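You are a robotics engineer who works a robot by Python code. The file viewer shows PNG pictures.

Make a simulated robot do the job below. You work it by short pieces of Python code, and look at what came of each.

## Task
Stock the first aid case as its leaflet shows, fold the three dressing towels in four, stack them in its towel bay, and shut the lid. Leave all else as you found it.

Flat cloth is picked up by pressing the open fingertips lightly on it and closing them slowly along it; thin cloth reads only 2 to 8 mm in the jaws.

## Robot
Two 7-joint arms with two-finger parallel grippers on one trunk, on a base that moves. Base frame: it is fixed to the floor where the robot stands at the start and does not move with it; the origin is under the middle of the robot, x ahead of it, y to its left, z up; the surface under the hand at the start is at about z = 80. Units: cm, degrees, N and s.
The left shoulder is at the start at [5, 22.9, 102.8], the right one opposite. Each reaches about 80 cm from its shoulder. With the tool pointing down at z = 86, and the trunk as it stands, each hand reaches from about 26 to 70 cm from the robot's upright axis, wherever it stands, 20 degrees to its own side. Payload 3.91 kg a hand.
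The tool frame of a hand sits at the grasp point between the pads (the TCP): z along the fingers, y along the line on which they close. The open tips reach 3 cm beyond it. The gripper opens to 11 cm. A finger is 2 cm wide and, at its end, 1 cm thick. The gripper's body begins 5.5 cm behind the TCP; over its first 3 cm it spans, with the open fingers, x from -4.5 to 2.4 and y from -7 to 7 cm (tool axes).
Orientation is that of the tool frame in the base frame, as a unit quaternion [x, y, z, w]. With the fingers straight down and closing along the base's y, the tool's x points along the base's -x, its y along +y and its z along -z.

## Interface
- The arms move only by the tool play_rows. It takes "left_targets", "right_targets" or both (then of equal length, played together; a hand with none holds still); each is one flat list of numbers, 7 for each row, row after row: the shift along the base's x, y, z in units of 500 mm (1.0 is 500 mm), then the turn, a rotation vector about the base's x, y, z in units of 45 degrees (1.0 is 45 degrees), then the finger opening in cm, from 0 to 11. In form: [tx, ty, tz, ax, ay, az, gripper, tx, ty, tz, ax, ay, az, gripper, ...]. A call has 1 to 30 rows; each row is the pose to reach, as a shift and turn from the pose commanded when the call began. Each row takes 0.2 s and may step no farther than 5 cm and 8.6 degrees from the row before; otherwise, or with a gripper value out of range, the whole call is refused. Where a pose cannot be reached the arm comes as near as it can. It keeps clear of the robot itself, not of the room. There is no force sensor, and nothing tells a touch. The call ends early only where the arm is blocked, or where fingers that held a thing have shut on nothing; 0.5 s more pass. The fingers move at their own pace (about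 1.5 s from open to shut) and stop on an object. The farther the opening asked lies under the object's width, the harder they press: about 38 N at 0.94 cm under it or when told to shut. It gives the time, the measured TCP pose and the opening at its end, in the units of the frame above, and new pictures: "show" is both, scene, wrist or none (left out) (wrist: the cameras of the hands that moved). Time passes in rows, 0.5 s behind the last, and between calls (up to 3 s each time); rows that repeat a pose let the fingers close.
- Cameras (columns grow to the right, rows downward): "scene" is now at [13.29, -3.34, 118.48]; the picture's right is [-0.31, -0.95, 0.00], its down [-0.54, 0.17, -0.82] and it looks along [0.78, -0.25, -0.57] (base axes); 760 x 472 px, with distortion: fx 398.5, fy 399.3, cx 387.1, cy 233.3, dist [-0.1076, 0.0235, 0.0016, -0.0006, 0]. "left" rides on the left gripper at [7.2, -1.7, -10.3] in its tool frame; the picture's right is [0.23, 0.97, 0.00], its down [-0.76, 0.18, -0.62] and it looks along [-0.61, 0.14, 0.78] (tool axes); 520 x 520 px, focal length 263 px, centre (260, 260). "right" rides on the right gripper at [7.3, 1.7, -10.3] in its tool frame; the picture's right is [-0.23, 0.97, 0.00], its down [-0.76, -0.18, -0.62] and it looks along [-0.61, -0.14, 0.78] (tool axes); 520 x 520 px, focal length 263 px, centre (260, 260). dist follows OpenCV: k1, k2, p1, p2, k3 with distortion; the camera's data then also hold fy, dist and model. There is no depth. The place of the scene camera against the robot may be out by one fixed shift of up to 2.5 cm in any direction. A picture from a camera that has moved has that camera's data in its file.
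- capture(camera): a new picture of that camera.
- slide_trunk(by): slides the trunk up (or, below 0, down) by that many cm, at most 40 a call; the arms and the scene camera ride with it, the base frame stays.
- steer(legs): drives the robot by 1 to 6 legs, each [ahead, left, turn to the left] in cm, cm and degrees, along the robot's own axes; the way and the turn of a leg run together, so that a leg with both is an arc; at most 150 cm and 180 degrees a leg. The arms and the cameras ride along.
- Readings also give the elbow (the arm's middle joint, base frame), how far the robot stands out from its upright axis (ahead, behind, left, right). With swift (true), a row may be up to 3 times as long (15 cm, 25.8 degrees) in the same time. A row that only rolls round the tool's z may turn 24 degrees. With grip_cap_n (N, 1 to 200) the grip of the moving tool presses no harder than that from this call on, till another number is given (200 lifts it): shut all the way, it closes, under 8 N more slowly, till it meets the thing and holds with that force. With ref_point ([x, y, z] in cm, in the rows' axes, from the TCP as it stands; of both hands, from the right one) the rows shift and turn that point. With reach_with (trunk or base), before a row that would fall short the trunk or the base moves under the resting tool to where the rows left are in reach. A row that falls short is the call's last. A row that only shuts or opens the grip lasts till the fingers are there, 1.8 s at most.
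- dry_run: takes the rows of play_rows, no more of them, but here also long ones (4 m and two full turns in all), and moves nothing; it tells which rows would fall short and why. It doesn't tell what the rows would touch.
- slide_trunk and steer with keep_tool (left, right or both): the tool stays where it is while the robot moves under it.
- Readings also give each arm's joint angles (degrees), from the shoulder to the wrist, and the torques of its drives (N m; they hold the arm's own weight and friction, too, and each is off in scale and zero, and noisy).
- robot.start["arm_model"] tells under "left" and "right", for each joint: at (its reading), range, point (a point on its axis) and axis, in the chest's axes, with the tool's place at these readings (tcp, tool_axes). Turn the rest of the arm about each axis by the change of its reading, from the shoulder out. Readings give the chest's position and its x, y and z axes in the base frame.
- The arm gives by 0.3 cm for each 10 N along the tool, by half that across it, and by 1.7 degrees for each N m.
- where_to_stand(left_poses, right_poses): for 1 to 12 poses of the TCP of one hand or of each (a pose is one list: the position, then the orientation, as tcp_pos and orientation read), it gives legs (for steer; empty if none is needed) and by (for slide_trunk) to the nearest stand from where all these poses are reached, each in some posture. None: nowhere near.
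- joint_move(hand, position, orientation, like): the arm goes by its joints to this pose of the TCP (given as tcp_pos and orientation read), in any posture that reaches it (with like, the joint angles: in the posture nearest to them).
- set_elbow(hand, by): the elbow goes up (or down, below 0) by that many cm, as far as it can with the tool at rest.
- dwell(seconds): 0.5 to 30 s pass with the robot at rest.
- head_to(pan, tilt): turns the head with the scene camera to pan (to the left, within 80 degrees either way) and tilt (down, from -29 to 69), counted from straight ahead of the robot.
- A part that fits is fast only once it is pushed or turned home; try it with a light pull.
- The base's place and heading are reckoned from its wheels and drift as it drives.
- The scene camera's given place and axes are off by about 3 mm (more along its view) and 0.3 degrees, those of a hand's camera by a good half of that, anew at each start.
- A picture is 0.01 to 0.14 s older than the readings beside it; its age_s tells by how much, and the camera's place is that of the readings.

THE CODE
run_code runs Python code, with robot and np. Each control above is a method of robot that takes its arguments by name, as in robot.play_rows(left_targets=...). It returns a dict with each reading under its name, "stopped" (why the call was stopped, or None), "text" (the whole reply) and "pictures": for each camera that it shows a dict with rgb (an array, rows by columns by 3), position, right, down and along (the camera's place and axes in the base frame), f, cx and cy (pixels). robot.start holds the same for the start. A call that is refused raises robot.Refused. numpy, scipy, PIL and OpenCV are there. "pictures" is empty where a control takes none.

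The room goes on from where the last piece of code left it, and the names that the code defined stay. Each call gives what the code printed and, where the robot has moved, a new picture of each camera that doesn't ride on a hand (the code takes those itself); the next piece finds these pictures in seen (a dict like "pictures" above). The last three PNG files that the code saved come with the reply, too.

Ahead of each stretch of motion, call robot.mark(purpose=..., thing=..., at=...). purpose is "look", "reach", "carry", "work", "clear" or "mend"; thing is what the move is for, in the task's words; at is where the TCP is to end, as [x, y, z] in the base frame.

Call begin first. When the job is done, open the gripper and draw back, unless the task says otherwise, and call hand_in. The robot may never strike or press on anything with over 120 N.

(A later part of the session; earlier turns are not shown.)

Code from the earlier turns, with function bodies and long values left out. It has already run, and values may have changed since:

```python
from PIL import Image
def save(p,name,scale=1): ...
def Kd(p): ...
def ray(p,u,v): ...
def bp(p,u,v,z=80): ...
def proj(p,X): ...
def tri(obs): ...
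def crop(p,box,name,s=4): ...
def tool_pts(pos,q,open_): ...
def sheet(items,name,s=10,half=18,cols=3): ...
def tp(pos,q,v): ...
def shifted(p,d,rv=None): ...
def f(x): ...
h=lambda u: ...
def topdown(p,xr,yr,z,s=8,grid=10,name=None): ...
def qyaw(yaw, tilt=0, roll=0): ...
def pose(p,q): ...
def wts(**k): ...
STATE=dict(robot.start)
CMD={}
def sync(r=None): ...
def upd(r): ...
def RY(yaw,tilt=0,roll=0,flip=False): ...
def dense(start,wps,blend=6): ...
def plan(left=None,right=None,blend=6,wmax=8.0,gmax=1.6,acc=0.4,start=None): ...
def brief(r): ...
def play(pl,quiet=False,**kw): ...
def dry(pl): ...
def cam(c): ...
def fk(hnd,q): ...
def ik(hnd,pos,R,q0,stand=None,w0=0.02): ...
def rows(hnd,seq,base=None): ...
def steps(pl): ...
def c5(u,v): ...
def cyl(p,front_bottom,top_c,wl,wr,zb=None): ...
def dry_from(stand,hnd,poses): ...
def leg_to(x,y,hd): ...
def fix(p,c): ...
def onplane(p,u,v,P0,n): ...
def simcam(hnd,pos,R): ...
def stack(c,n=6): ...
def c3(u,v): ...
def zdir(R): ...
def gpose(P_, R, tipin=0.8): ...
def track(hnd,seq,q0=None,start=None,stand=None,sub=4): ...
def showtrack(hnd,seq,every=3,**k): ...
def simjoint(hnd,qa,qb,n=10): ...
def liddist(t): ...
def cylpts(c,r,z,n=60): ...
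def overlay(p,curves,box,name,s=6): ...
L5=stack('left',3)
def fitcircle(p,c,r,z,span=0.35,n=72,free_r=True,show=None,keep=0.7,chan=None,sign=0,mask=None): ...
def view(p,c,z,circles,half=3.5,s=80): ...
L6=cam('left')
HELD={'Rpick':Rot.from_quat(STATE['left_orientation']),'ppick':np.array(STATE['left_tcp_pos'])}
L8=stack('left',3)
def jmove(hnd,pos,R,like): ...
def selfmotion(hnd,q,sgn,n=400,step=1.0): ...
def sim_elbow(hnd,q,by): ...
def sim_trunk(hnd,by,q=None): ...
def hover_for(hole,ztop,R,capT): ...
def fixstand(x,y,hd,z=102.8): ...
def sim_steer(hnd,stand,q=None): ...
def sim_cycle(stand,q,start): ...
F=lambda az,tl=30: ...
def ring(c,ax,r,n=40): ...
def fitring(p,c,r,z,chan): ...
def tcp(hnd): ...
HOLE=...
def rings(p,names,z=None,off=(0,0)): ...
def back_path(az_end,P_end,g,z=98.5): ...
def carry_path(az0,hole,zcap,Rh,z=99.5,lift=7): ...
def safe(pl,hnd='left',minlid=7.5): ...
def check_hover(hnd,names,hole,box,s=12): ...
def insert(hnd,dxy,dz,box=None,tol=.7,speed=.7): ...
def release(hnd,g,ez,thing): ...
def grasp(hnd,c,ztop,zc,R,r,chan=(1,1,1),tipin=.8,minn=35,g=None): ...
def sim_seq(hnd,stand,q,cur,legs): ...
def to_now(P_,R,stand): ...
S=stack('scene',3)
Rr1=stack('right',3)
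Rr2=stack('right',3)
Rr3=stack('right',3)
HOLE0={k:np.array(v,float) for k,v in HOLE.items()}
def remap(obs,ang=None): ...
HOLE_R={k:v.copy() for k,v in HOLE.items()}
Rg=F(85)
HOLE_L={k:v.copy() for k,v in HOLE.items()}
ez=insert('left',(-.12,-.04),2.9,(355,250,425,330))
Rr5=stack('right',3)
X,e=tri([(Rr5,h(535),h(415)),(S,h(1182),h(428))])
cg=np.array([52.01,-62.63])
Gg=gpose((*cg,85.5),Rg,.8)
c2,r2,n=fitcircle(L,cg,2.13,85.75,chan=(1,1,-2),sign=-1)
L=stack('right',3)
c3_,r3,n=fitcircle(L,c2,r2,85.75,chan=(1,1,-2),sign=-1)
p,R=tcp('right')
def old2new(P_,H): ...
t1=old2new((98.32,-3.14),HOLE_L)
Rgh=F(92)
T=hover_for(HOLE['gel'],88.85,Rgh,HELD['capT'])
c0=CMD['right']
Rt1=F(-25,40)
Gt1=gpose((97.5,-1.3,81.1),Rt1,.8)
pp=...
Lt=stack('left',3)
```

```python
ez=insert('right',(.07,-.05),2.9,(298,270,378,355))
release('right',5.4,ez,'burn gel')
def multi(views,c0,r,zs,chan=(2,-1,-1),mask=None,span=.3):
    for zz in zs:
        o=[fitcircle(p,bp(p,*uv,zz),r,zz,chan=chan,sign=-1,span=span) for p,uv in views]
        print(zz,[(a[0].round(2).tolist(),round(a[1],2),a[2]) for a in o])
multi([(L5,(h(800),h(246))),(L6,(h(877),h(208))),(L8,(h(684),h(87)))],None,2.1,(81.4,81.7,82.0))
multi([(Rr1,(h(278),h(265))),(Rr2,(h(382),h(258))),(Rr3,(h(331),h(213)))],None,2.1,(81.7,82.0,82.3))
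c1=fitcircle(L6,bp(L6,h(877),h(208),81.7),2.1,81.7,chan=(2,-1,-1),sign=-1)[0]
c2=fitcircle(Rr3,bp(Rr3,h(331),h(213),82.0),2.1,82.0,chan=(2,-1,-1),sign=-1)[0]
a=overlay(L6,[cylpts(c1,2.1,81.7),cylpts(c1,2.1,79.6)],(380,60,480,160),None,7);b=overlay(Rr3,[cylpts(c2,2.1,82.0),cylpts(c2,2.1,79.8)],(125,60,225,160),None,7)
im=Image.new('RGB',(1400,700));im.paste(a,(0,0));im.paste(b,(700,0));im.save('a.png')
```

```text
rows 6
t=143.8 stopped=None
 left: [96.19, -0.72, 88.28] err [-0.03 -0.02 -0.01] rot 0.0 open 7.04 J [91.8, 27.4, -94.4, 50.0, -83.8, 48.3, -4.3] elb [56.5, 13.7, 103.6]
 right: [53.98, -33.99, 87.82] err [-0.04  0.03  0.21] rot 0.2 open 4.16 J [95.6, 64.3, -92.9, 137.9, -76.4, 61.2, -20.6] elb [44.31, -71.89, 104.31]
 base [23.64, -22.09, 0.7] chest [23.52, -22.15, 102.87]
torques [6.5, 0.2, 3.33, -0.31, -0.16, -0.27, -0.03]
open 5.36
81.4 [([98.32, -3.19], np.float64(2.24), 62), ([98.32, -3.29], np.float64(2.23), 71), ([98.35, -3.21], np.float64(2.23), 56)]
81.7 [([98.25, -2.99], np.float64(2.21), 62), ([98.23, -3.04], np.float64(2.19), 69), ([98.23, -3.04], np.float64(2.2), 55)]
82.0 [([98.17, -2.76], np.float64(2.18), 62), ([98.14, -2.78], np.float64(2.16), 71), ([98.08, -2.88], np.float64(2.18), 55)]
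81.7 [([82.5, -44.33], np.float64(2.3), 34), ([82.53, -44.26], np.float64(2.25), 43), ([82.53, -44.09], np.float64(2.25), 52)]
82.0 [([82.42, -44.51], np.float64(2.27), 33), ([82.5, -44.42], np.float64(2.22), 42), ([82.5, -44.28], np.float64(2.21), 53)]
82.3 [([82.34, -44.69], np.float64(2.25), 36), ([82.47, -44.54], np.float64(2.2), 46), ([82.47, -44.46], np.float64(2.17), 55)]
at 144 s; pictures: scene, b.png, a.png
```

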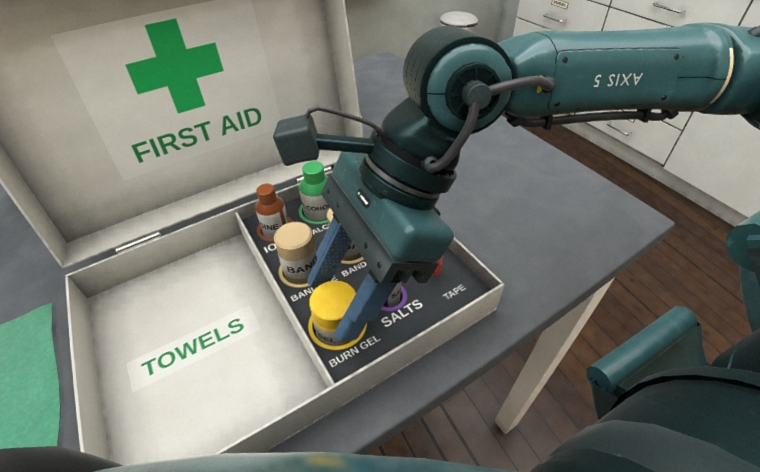

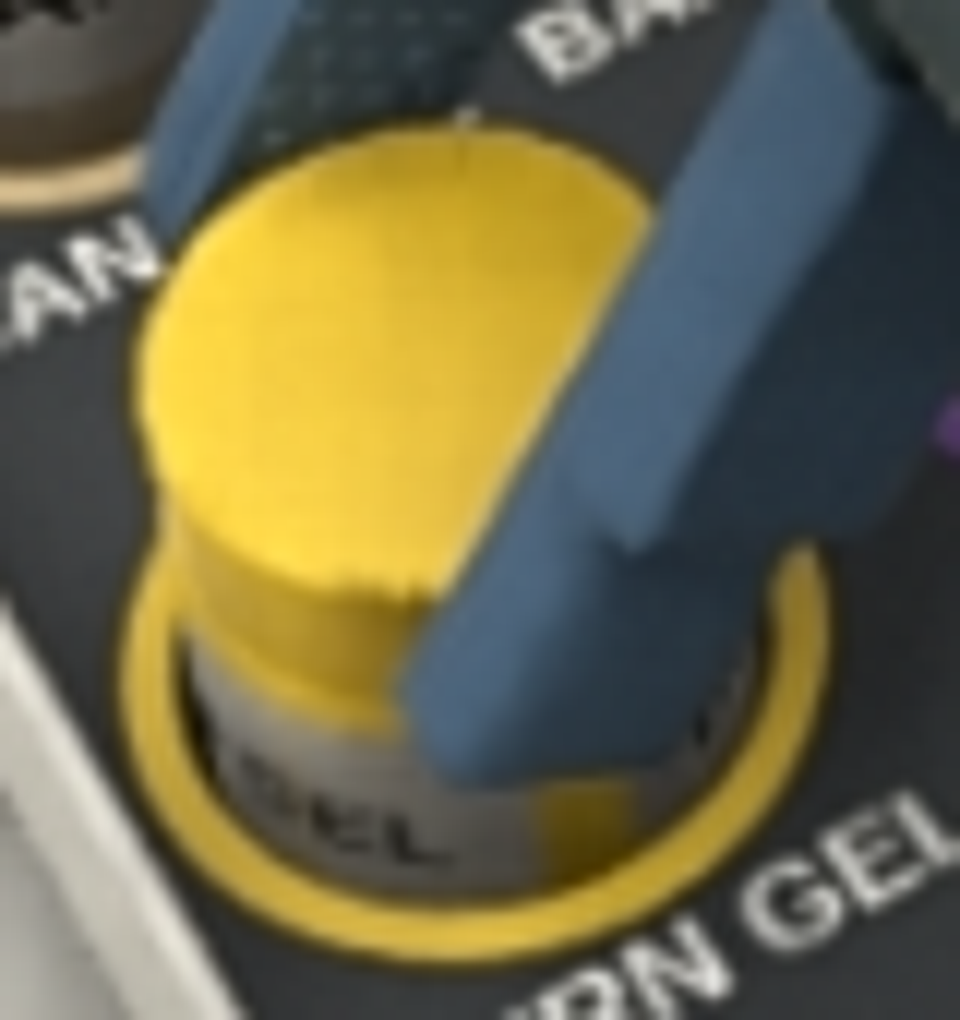

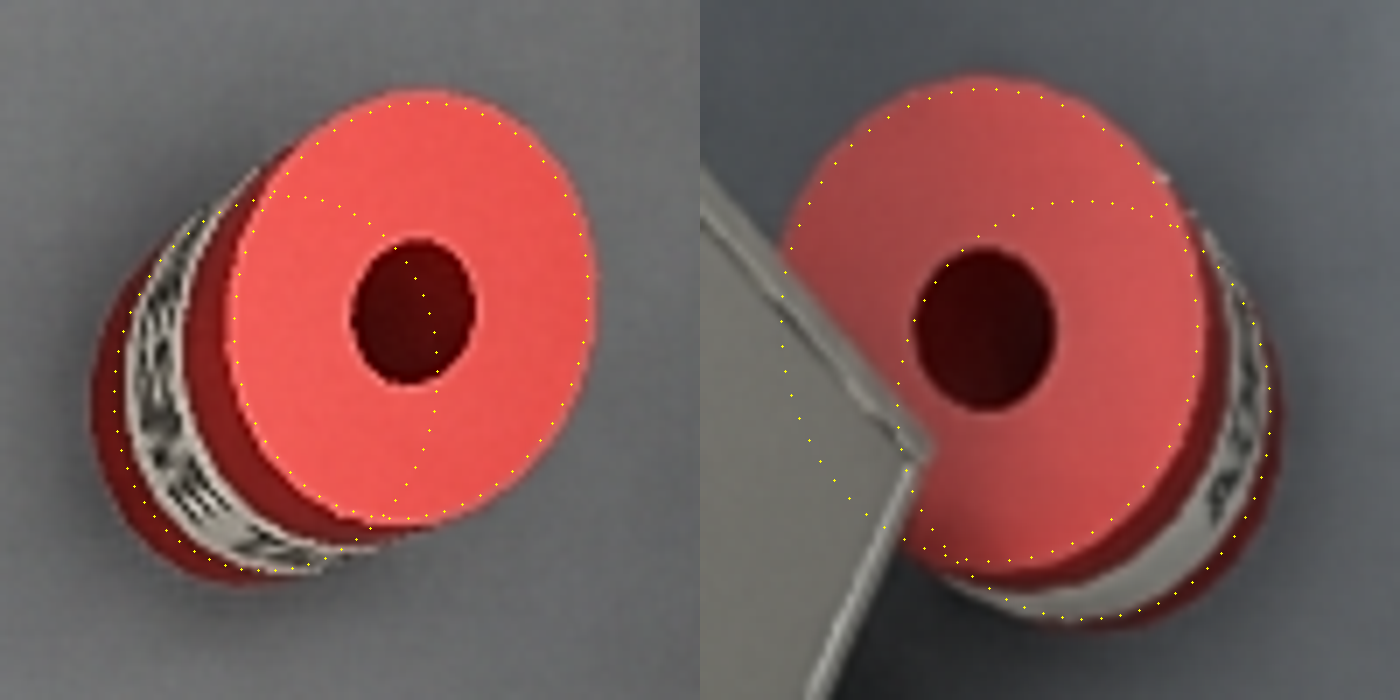

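```python
Lt=stack('left',3)
for zz in(81.5,81.8,82.1):print(zz,fitcircle(Lt,bp(Lt,h(499),h(468),zz),2.2,zz,chan=(2,-1,-1),sign=-1))
ct=fitcircle(Lt,bp(Lt,h(499),h(468),81.85),2.2,81.85,chan=(2,-1,-1),sign=-1)[0]
Gt1=gpose((*ct,81.25),Rt1,.8)-Rt1.apply([0,.08,0])
Rt2=F(95,57);Gt2=gpose((82.5,-44.4,81.2),Rt2,.7);print(Gt2)
c0=CMD['right'];Pre2=Gt2+[0.5,-5.5,2.5]
pp=plan(right=[(c0[0]+[0,-.5,6.5],c0[1],5.4,3.5,4),((60,-52,96),F(93,40),6.2),((78,-57,91),F(95,54),6.2),(Pre2,Rt2,6.2,3)],
        left=[(Gt1+[0,0,4],Rt1,7),(Gt1+[0,0,2.5],Rt1,7),(Gt1+[0,0,1],Rt1,7),(Gt1,Rt1,7)],blend=7)
safe(pp,'left');safe(pp,'right')
robot.mark(purpose="reach", thing="tape", at=list(Gt1))
play(pp)
L=cam('left');c2,r2,n=fitcircle(L,ct,2.2,81.85,chan=(2,-1,-1),sign=-1);print(c2,r2,n)
assert n>35 and np.linalg.norm(c2-ct)<.3
play({'left':[(Gt1,Rt1,0)]})
L=stack('left',3);save(L,'l.png',2);c3_,r3,n=fitcircle(L,c2,r2,81.85,chan=(2,-1,-1),sign=-1);print(c3_,r3,n)
p,R=tcp('left');HELD.update(capT=R.inv().apply(np.array([*c3_,81.85])-p),r=r3,chan=(2,-1,-1));print(HELD['capT'])
Rr6=stack('right',3);save(Rr6,'r.png',2)
```

```text
81.5 (array([97.98, -1.41]), np.float64(2.2404290779740044), 71)
81.8 (array([97.94, -1.37]), np.float64(2.2045569136833465), 70)
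82.1 (array([97.93, -1.33]), np.float64(2.1733226485729062), 71)
[ 82.67 -46.32  82.45]
model end q [ 86.  25. -94.  46. -83.  44.  -8.] elb [ 57.  13. 101.] elb zmin 101 lid 14.0 maxerr 0.01 every row is in reach
model end q [  82.   33.  -88.   22.  -36.   99. -105.] elb [ 56. -60.  99.] elb zmin 99 lid 18.1 maxerr 0.01 every row is in reach
rows 14
t=147.7 stopped=None
 left: [96.72, -0.68, 82.9] err [ 0.02  0.01 -0.04] rot 0.1 open 7.04 J [86.5, 25.5, -94.8, 46.0, -83.2, 43.5, -7.4] elb [56.9, 12.71, 100.92]
 right: [83.14, -51.84, 84.98] err [-0.03 -0.02  0.03] rot 0.1 open 6.21 J [81.4, 33.7, -85.7, 22.5, -37.5, 99.2, -104.3] elb [55.6, -60.19, 98.99]
 base [23.64, -22.09, 0.7] chest [23.56, -22.15, 102.81]
[97.92 -1.41] 2.1954701527880367 72
rows 1
t=149.2 stopped=None
 left: [96.71, -0.69, 82.91] err [ 0.01  0.   -0.03] rot 0.1 open 4.3 J [86.5, 25.5, -94.8, 46.0, -83.2, 43.5, -7.4] elb [56.9, 12.71, 100.92]
 right: [83.15, -51.83, 84.98] err [-0.02 -0.01  0.03] rot 0.1 open 6.21 J [81.4, 33.8, -85.7, 22.8, -37.5, 99.1, -104.2] elb [55.6, -60.3, 99.01]
 base [23.64, -22.09, 0.7] chest [23.56, -22.14, 102.81]
[97.95 -1.33] 2.197443126120999 72
[0.39 0.06 1.71]
at 149 s; pictures: scene, l.png, r.png
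```

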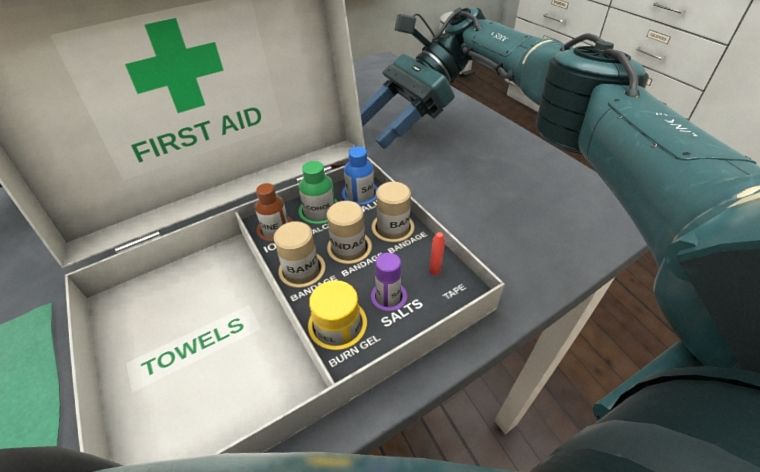

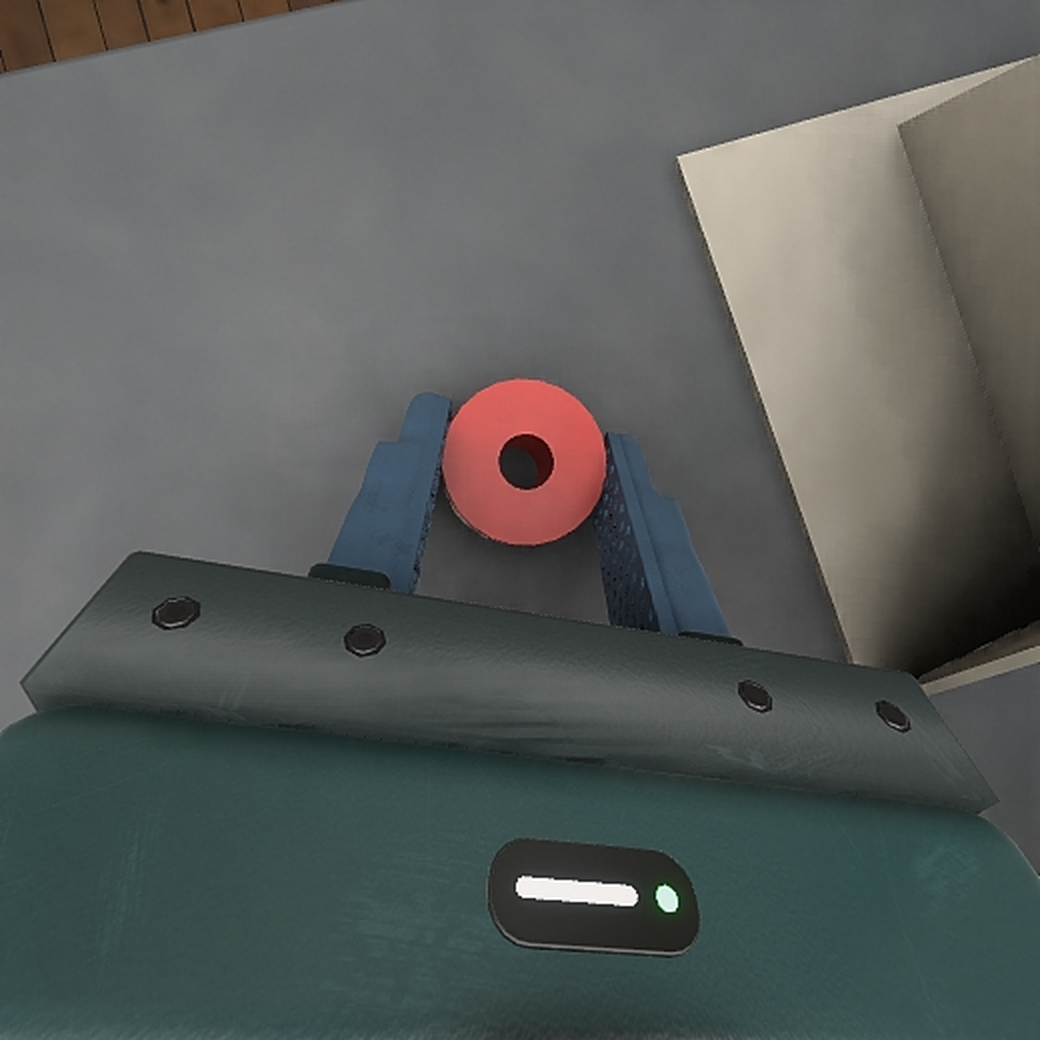

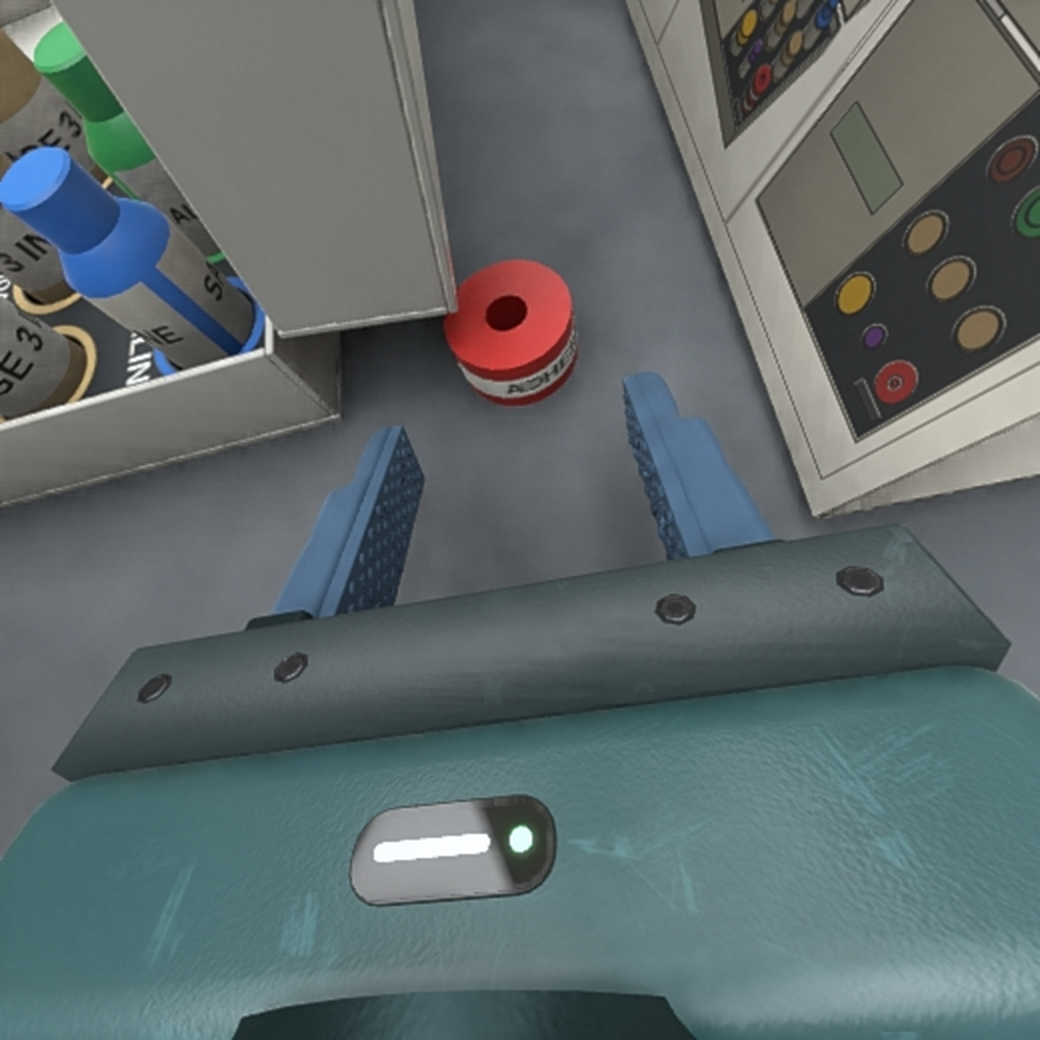

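```python
print('lid back corner',tri([(Rr3,h(316),h(249)),(Rr2,h(372),h(291)),(Rr6,h(457),h(312))]))
print('lid rim corner',tri([(Rr3,h(248),h(404)),(Rr2,h(319),h(414)),(Rr6,h(280),h(335))]))
print('case corner bottom',tri([(Rr3,h(314),h(431)),(Rr2,h(362),h(432)),(Rr6,h(340),h(416))]))
print('case corner top',tri([(Rr3,h(251),h(428)),(Rr2,h(318),h(430)),(Rr6,h(273),h(352))]))
print('tape hole',tri([(Rr3,h(331),h(213)),(Rr2,h(382),h(258)),(Rr6,h(506),h(312))]))
for zz in(81.8,82.05,82.3):print(zz,fitcircle(Rr6,bp(Rr6,h(507),h(312),zz),2.2,zz,chan=(2,-1,-1),sign=-1))
print('card BR',tri([(Rr3,h(662),h(103)),(Rr2,h(650),h(169)),(Rr6,h(813),h(516))]))
HOLE.update({k:v.copy() for k,v in HOLE_L.items()});ZI=82.05
Rp1=F(-62,40);T=hover_for(HOLE['peg'],90.45,Rp1,HELD['capT']);c0=CMD['left']
pc=plan(left=[(c0[0]+[-1.5,1,6],c0[1],0,3.5,4),((80,4,94),F(-22,40),0),((66,0,96),F(-25,40),0),((59,-20,96),F(-45,40),0),(T+[0,2,3],Rp1,0,None,3),(T,Rp1,0,2)],blend=8);safe(pc)
robot.mark(purpose="carry", thing="tape", at=list(T-[0,0,5.2]))
play(pc)
cc,o=check_hover('left',['b3','b2','salts'],HOLE['peg'],(400,200,480,285),s=11)
```

```text
lid back corner (array([ 81.22, -45.33,  83.79]), [0.05, 0.14, 0.19])
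lid rim corner (array([ 76.22, -46.22,  85.14]), [0.04, 0.11, 0.15])
case corner bottom (array([ 75.36, -46.13,  80.18]), [0.11, 0.12, 0.19])
case corner top (array([ 75.41, -46.11,  84.33]), [0.09, 0.07, 0.16])
tape hole (array([ 82.53, -44.52,  82.51]), [0.08, 0.09, 0.16])
81.8 (array([ 82.5 , -43.81]), np.float64(2.2653976401711686), 61)
82.05 (array([ 82.55, -44.02]), np.float64(2.2244779708884366), 61)
82.3 (array([ 82.59, -44.23]), np.float64(2.189882307009615), 62)
card BR (array([ 91.19, -51.93,  80.44]), [0.09, 0.12, 0.17])
model end q [ 106.   -7.  -95.  106. -112.   56.   63.] elb [ 58.  -5. 111.] elb zmin 102 lid 14.5 maxerr 0.02 every row is in reach
rows 21
t=153.8 stopped=None
 left: [55.02, -43.82, 91.49] err [ 0.06 -0.12 -0.02] rot 0.4 open 4.3 J [106.1, -7.2, -94.7, 105.7, -111.4, 56.1, 62.2] elb [57.69, -4.71, 111.09]
 right: [83.15, -51.83, 84.99] err [-0.02 -0.01  0.04] rot 0.2 open 6.21 J [81.4, 33.8, -85.7, 22.7, -37.5, 99.1, -104.2] elb [55.6, -60.3, 99.01]
 base [23.64, -22.09, 0.7] chest [23.56, -22.14, 102.84]
cap pred [ 55.63 -45.07  90.42] seen (array([ 55.66, -45.05]), np.float64(2.188106962702875), 72) to hole [-0.1   0.09]
  b3 [ 63.66 -44.17] 2.51 47 d [ 0.05 -0.07]
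  b2 [ 63.06 -38.26] 2.52 48 d [ 0.06 -0.03]
  salts [ 54.99 -39.06] 1.87 19 d [0.03 0.03]
at 154 s; pictures: scene, b.png, a.png
```

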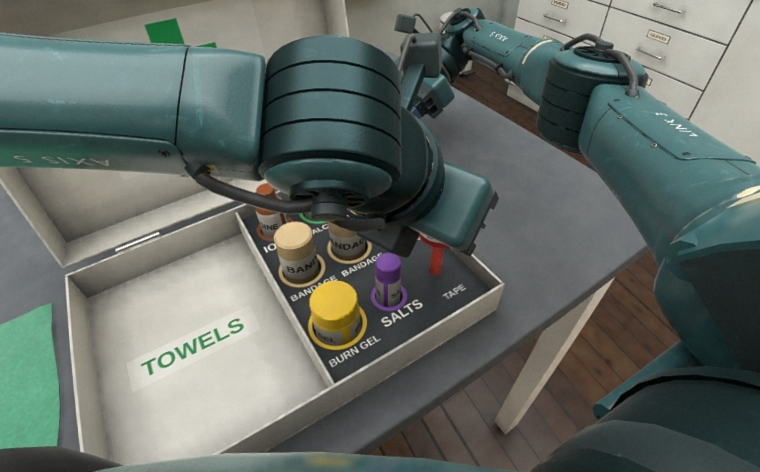

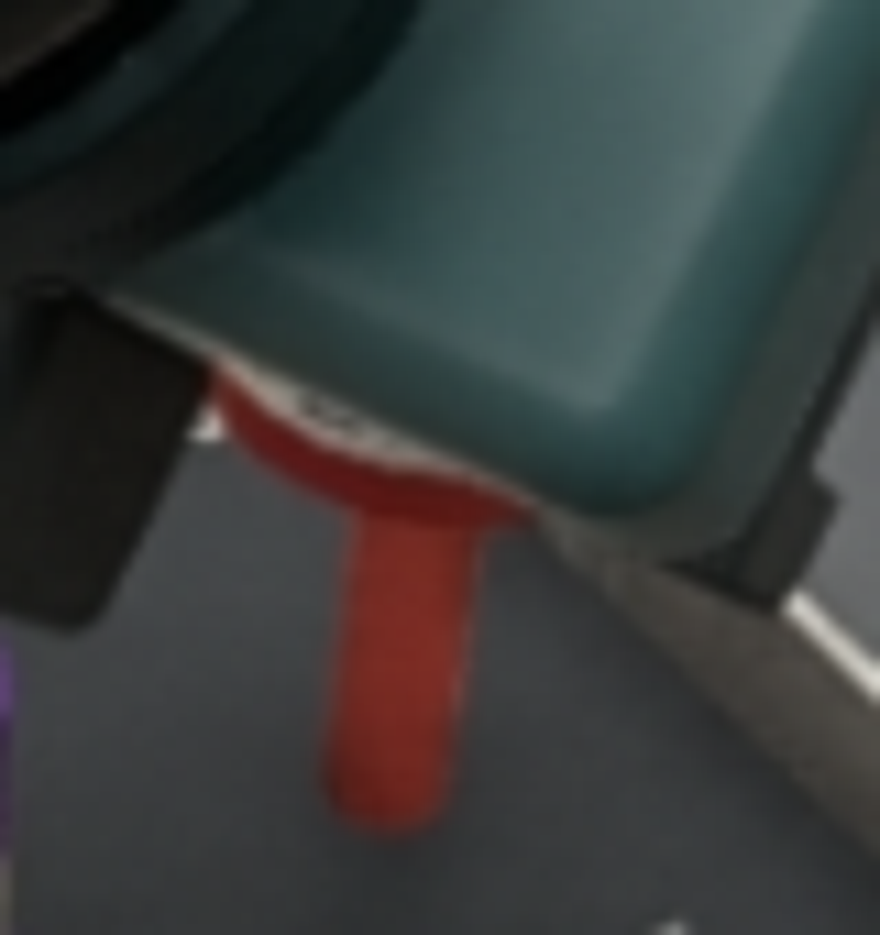

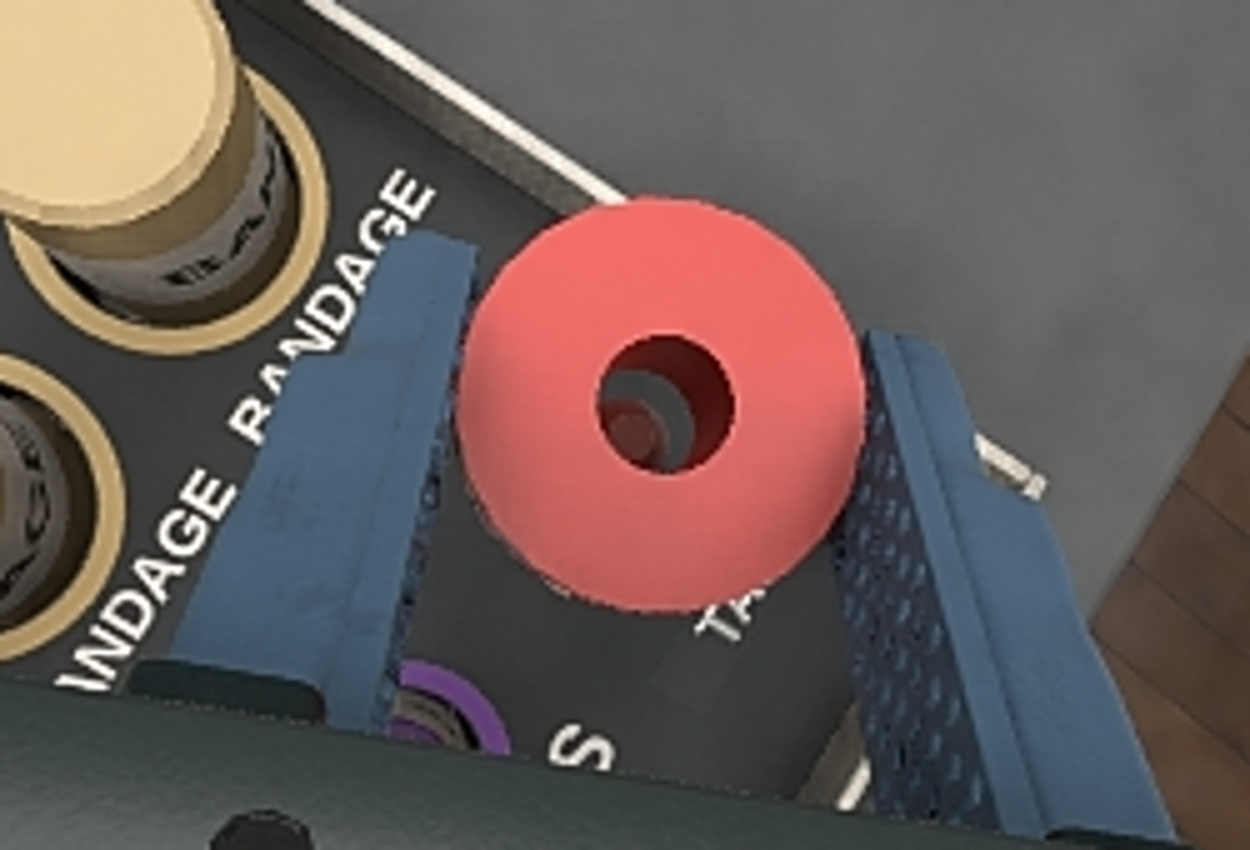

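```python
L=cam('left');tip=bp(L,130+631/5-.4,150+436/5-.4,87.45);print(tip,tip[:2]-cc)
dxy=(tip[:2]-cc)*.5+np.array([-.05,.05])*.5
ez=insert('left',dxy,5.2,speed=1.0,tol=.35)
release('left',5.3,ez,'tape')
save(stack('left',2),'l.png',2)
```

```text
[ 55.63 -45.03  87.45] [-0.03  0.03]
rows 7
t=155.7 stopped=None
 left: [54.95, -43.67, 86.3] err [ 0.03 -0.01 -0.01] rot 0.4 open 4.3 J [101.4, -8.5, -100.9, 106.2, -120.0, 53.4, 66.9] elb [58.2, -5.32, 108.5]
 right: [83.15, -51.84, 84.98] err [-0.02 -0.02  0.03] rot 0.2 open 6.21 J [81.4, 33.8, -85.7, 22.7, -37.5, 99.1, -104.2] elb [55.6, -60.3, 99.01]
 base [23.64, -22.09, 0.7] chest [23.56, -22.14, 102.84]
torques [10.27, 1.13, 7.29, -1.11, -0.46, -0.37, 0.1]
open 5.31
at 156 s; pictures: scene, l.png
```

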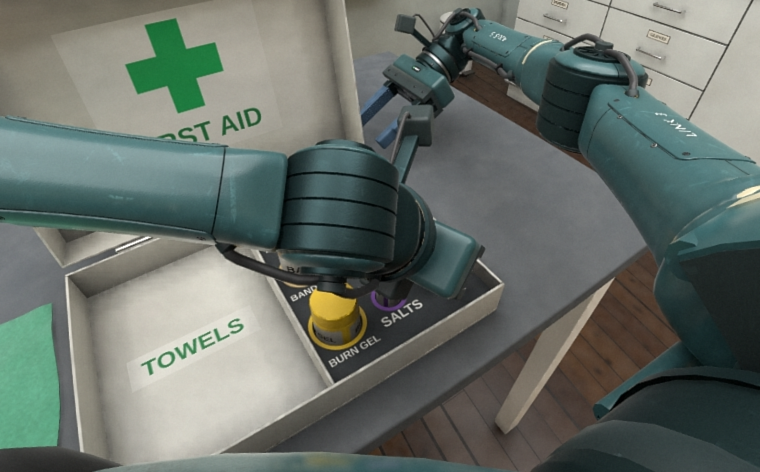

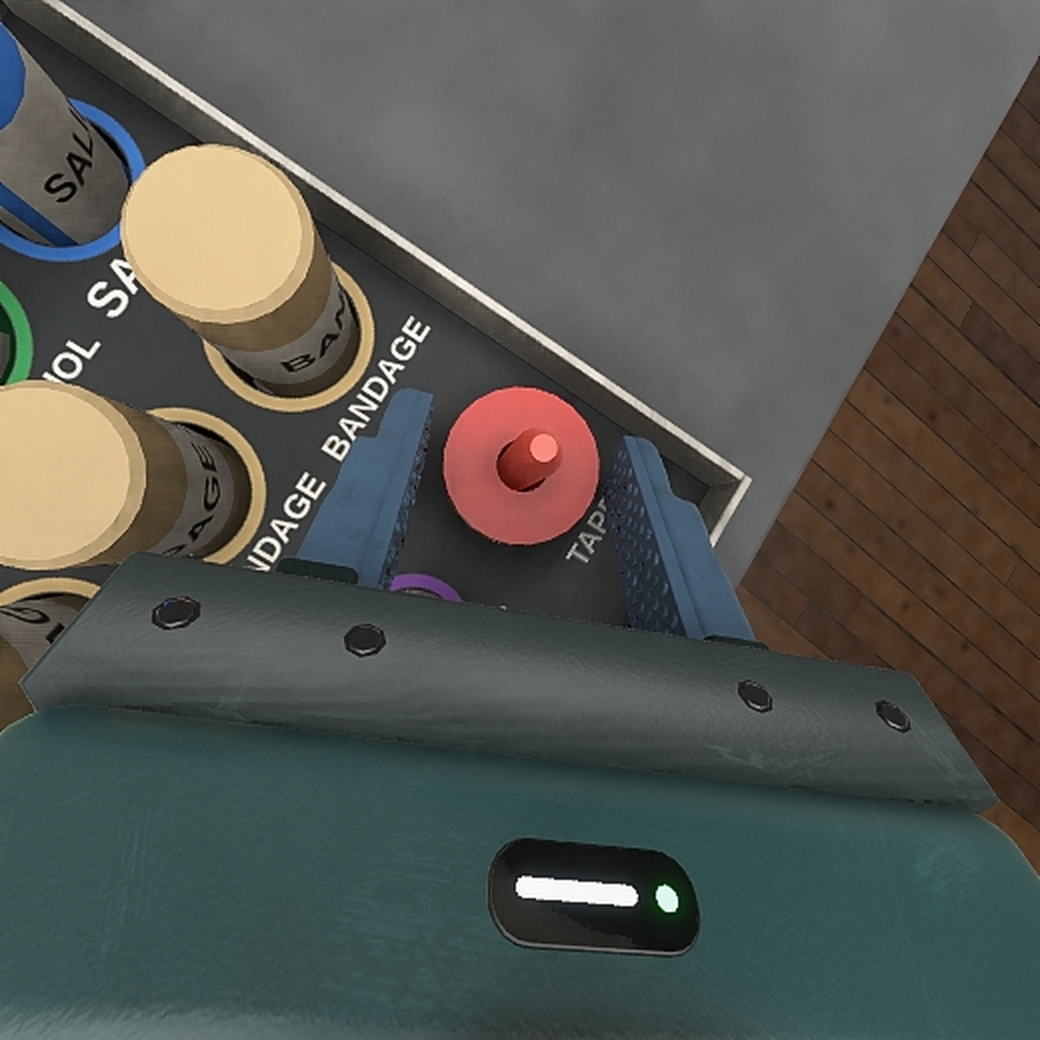

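```python
ct2=np.array([82.57,-44.15]);Gt2=gpose((*ct2,81.35),Rt2,.75);c0=CMD['left'];print(Gt2)
pp=plan(left=[(c0[0]+[-.2,.4,6.5],c0[1],5.3,3.5,4),((58,-22,97),F(-42,30),5.3),((62,0,98),F(-5,15),5.3)],
        right=[(Gt2+[.3,-3.6,.7],Rt2,6.0),(Gt2+[.15,-1.8,.1],Rt2,6.0),(Gt2,Rt2,6.0)],blend=7)
safe(pp,'left');safe(pp,'right')
robot.mark(purpose="reach", thing="tape", at=list(Gt2))
play(pp)
L=stack('right',3);save(L,'r.png',2)
for zz in(82.0,82.2,82.4):print(zz,fitcircle(L,ct2,2.2,zz,chan=(2,-1,-1),sign=-1))
```

```text
[ 82.73 -46.03  82.58]
model end q [120.  59. -96. 125. -79.  90.  60.] elb [ 43.  27. 111.] elb zmin 109 lid 19.2 maxerr 0.01 every row is in reach
model end q [ 78.  37. -85.  40. -37.  86. -98.] elb [ 54. -62.  98.] elb zmin 98 lid 14.6 maxerr 0.01 every row is in reach
rows 13
t=159.3 stopped=None
 left: [62.01, 0.07, 98.0] err [0.01 0.07 0.  ] rot 0.4 open 5.31 J [120.4, 59.5, -95.9, 124.5, -78.4, 90.2, 59.1] elb [43.1, 26.72, 111.41]
 right: [82.75, -46.08, 82.59] err [ 0.02 -0.05  0.01] rot 0.2 open 5.91 J [79.6, 37.2, -89.0, 40.1, -34.2, 85.8, -98.8] elb [54.5, -61.78, 98.09]
 base [23.64, -22.09, 0.7] chest [23.54, -22.16, 102.71]
82.0 (array([ 82.54, -44.03]), np.float64(2.24977571020294), 64)
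82.2 (array([ 82.58, -44.14]), np.float64(2.2128735449436827), 65)
82.4 (array([ 82.63, -44.25]), np.float64(2.1782072735854237), 66)
at 159 s; pictures: scene, r.png
```

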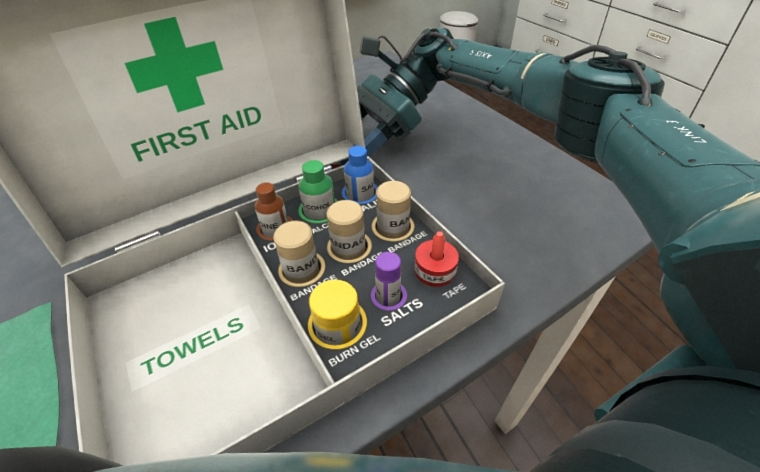

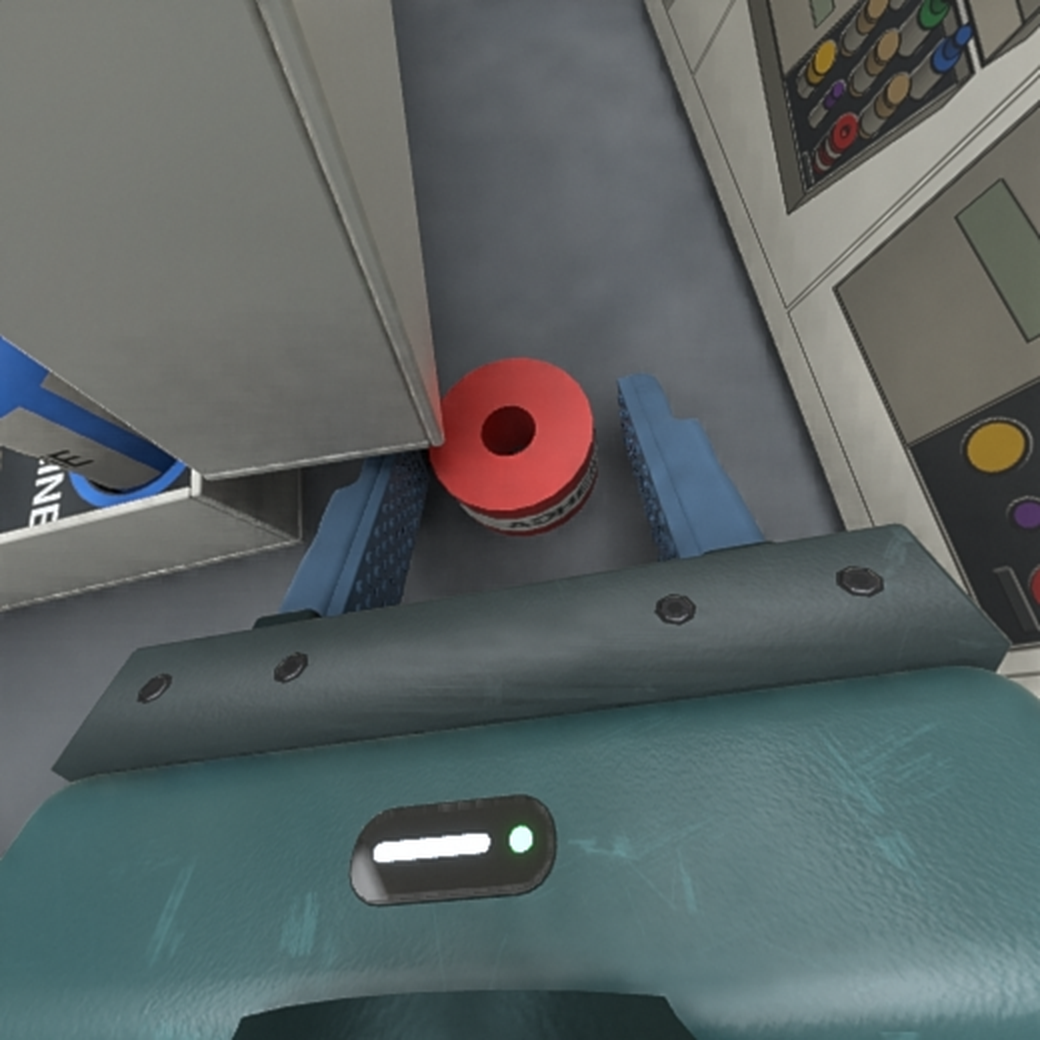

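```python
play({'right':[(Gt2,Rt2,0)]})
assert 4.0<STATE['right_opening']<4.6
L=stack('right',3);c3_,r3,n=fitcircle(L,ct2,2.2,82.25,chan=(2,-1,-1),sign=-1);print(c3_,r3,n)
p,R=tcp('right');HELD.update(capT=R.inv().apply(np.array([*c3_,82.25])-p),r=r3,chan=(2,-1,-1));print(HELD['capT'])
HOLE.update({k:v.copy() for k,v in HOLE_R.items()});ZI=82.15
Rp2=F(92,57);T=hover_for(HOLE['peg'],90.6,Rp2,HELD['capT'])
pc=plan(right=[(Gt2+[.05,-.6,.2],Rt2,0,1.5,.5),(Gt2+[.3,-5.2,.5],Rt2,0,2,1.5),((78,-55,90),Rt2,0),((59,-54,93),Rp2,0),(T+[0,-1,1.2],Rp2,0,3,2),(T,Rp2,0,1.5)],blend=6);safe(pc,'right')
robot.mark(purpose="carry", thing="tape", at=list(T-[0,0,3.6]))
play(pc)
cc,o=check_hover('right',['b3','b2','salts','gel'],HOLE['peg'],(400,190,480,285),s=10)
```

```text
rows 1
t=160.3 stopped=None
 left: [62.01, 0.02, 97.99] err [ 0.01  0.02 -0.01] rot 0.4 open 5.31 J [120.4, 59.4, -95.9, 124.5, -78.5, 90.2, 59.2] elb [43.2, 26.72, 111.4]
 right: [82.78, -46.01, 82.58] err [0.05 0.02 0.  ] rot 0.2 open 4.26 J [79.6, 37.1, -88.9, 40.0, -34.2, 85.9, -98.8] elb [54.5, -61.78, 98.09]
 base [23.64, -22.09, 0.7] chest [23.54, -22.16, 102.72]
[ 82.66 -44.18] 2.200379396914114 64
[0.73 0.04 1.72]
model end q [ 86.  94. -89. 124. -37.  64. -76.] elb [ 29. -76. 103.] elb zmin 98 lid 15.1 maxerr 0.01 every row is in reach
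rows 14
t=163.6 stopped=None
 left: [62.03, -0.01, 97.99] err [ 0.03 -0.01 -0.01] rot 0.4 open 5.31 J [120.4, 59.4, -95.9, 124.5, -78.5, 90.2, 59.2] elb [43.2, 26.72, 111.4]
 right: [55.4, -46.39, 90.93] err [-0.01 -0.01  0.  ] rot 0.2 open 4.26 J [79.7, 93.5, -82.9, 123.9, -36.9, 64.2, -75.9] elb [29.28, -75.99, 102.9]
 base [23.64, -22.09, 0.7] chest [23.54, -22.16, 102.72]
cap pred [ 55.37 -44.55  90.6 ] seen (array([ 55.38, -44.52]), np.float64(2.212902425259501), 72) to hole [ 0.01 -0.02]
  b3 [ 63.43 -43.2 ] 2.56 46 d [0.02 0.31]
  b2 [ 62.74 -37.22] 2.58 35 d [0.06 0.44]
  salts [ 54.28 -39.36] 3.14 21 d [-0.38 -0.67]
  gel [ 53.89 -32.31] 2.85 30 d [-0.05  0.53]
at 164 s; pictures: scene, b.png, a.png
```

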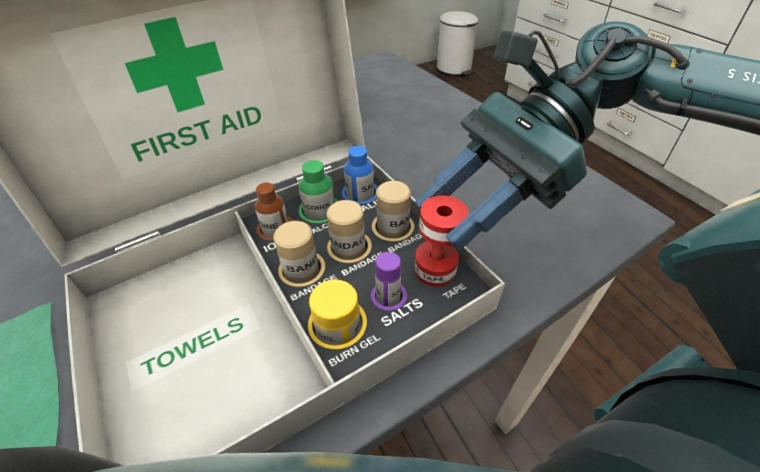

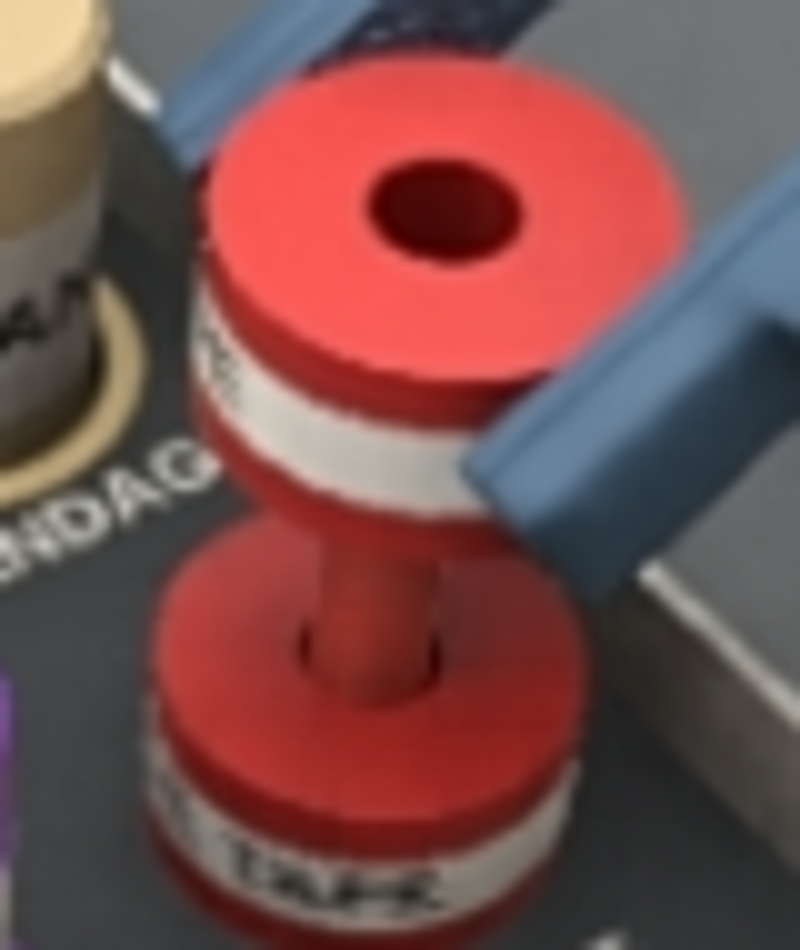

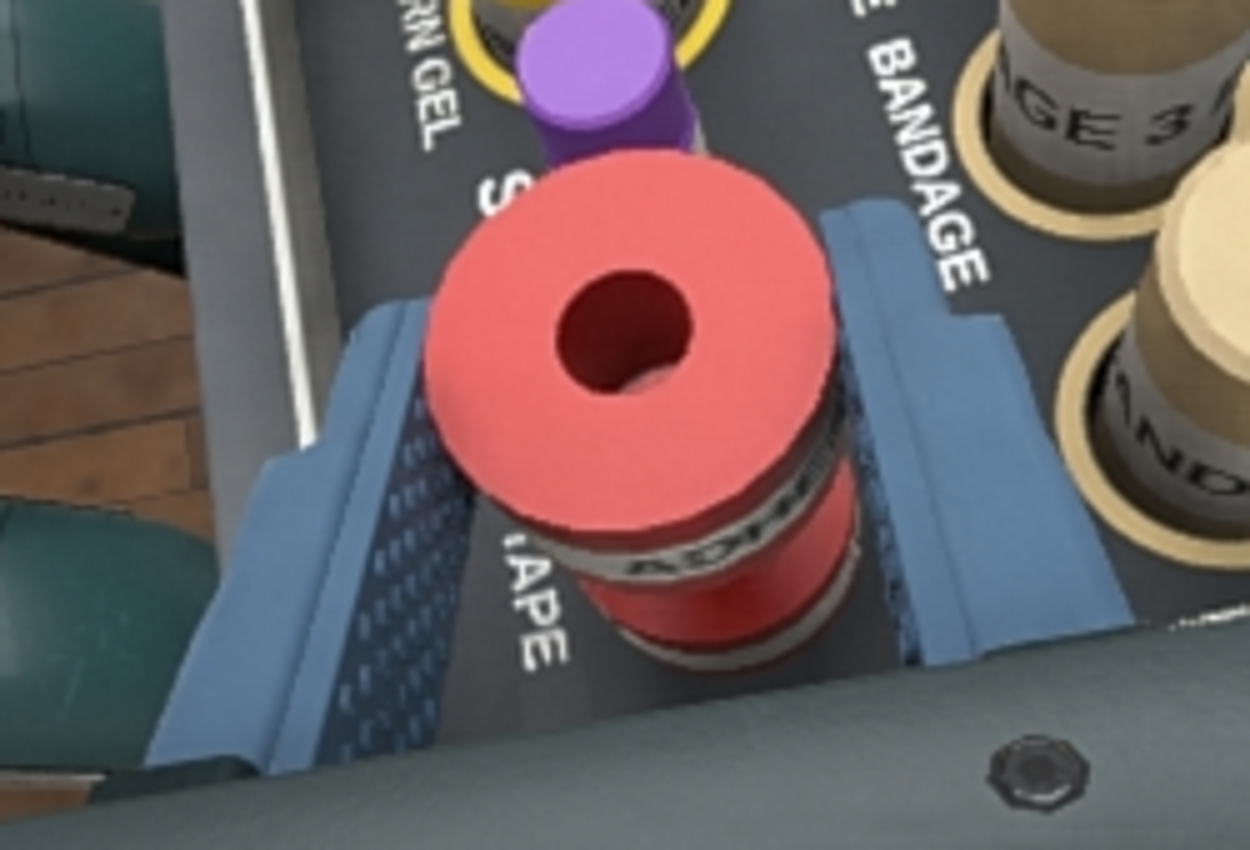

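```python
L=stack('right',3);o=rings(L,['b3','b2','gel'],z=82.55)
ez=insert('right',(.05,.17),3.5,box=(400,200,480,290),speed=.9,tol=.6)
release('right',5.6,ez,'tape')
```

```text
b3 [ 63.32 -43.35] 2.51 47 d [-0.08  0.16]
  b2 [ 62.63 -37.5 ] 2.52 36 d [-0.05  0.16]
  gel [ 53.96 -32.68] 2.8 35 d [0.02 0.17]
rows 6
t=165.2 stopped=None
 left: [62.03, -0.0, 97.99] err [ 0.03 -0.   -0.01] rot 0.4 open 5.31 J [120.4, 59.4, -95.9, 124.5, -78.5, 90.2, 59.2] elb [43.2, 26.72, 111.4]
 right: [55.47, -46.16, 87.45] err [0.01 0.05 0.02] rot 0.1 open 4.26 J [75.7, 92.5, -86.1, 123.3, -38.3, 60.1, -81.0] elb [29.79, -76.0, 102.71]
 base [23.64, -22.09, 0.7] chest [23.54, -22.16, 102.72]
torques [4.75, 2.18, 4.85, 0.16, 0.69, -0.09, -0.05]
open 5.57
at 166 s; pictures: scene, b.png
```

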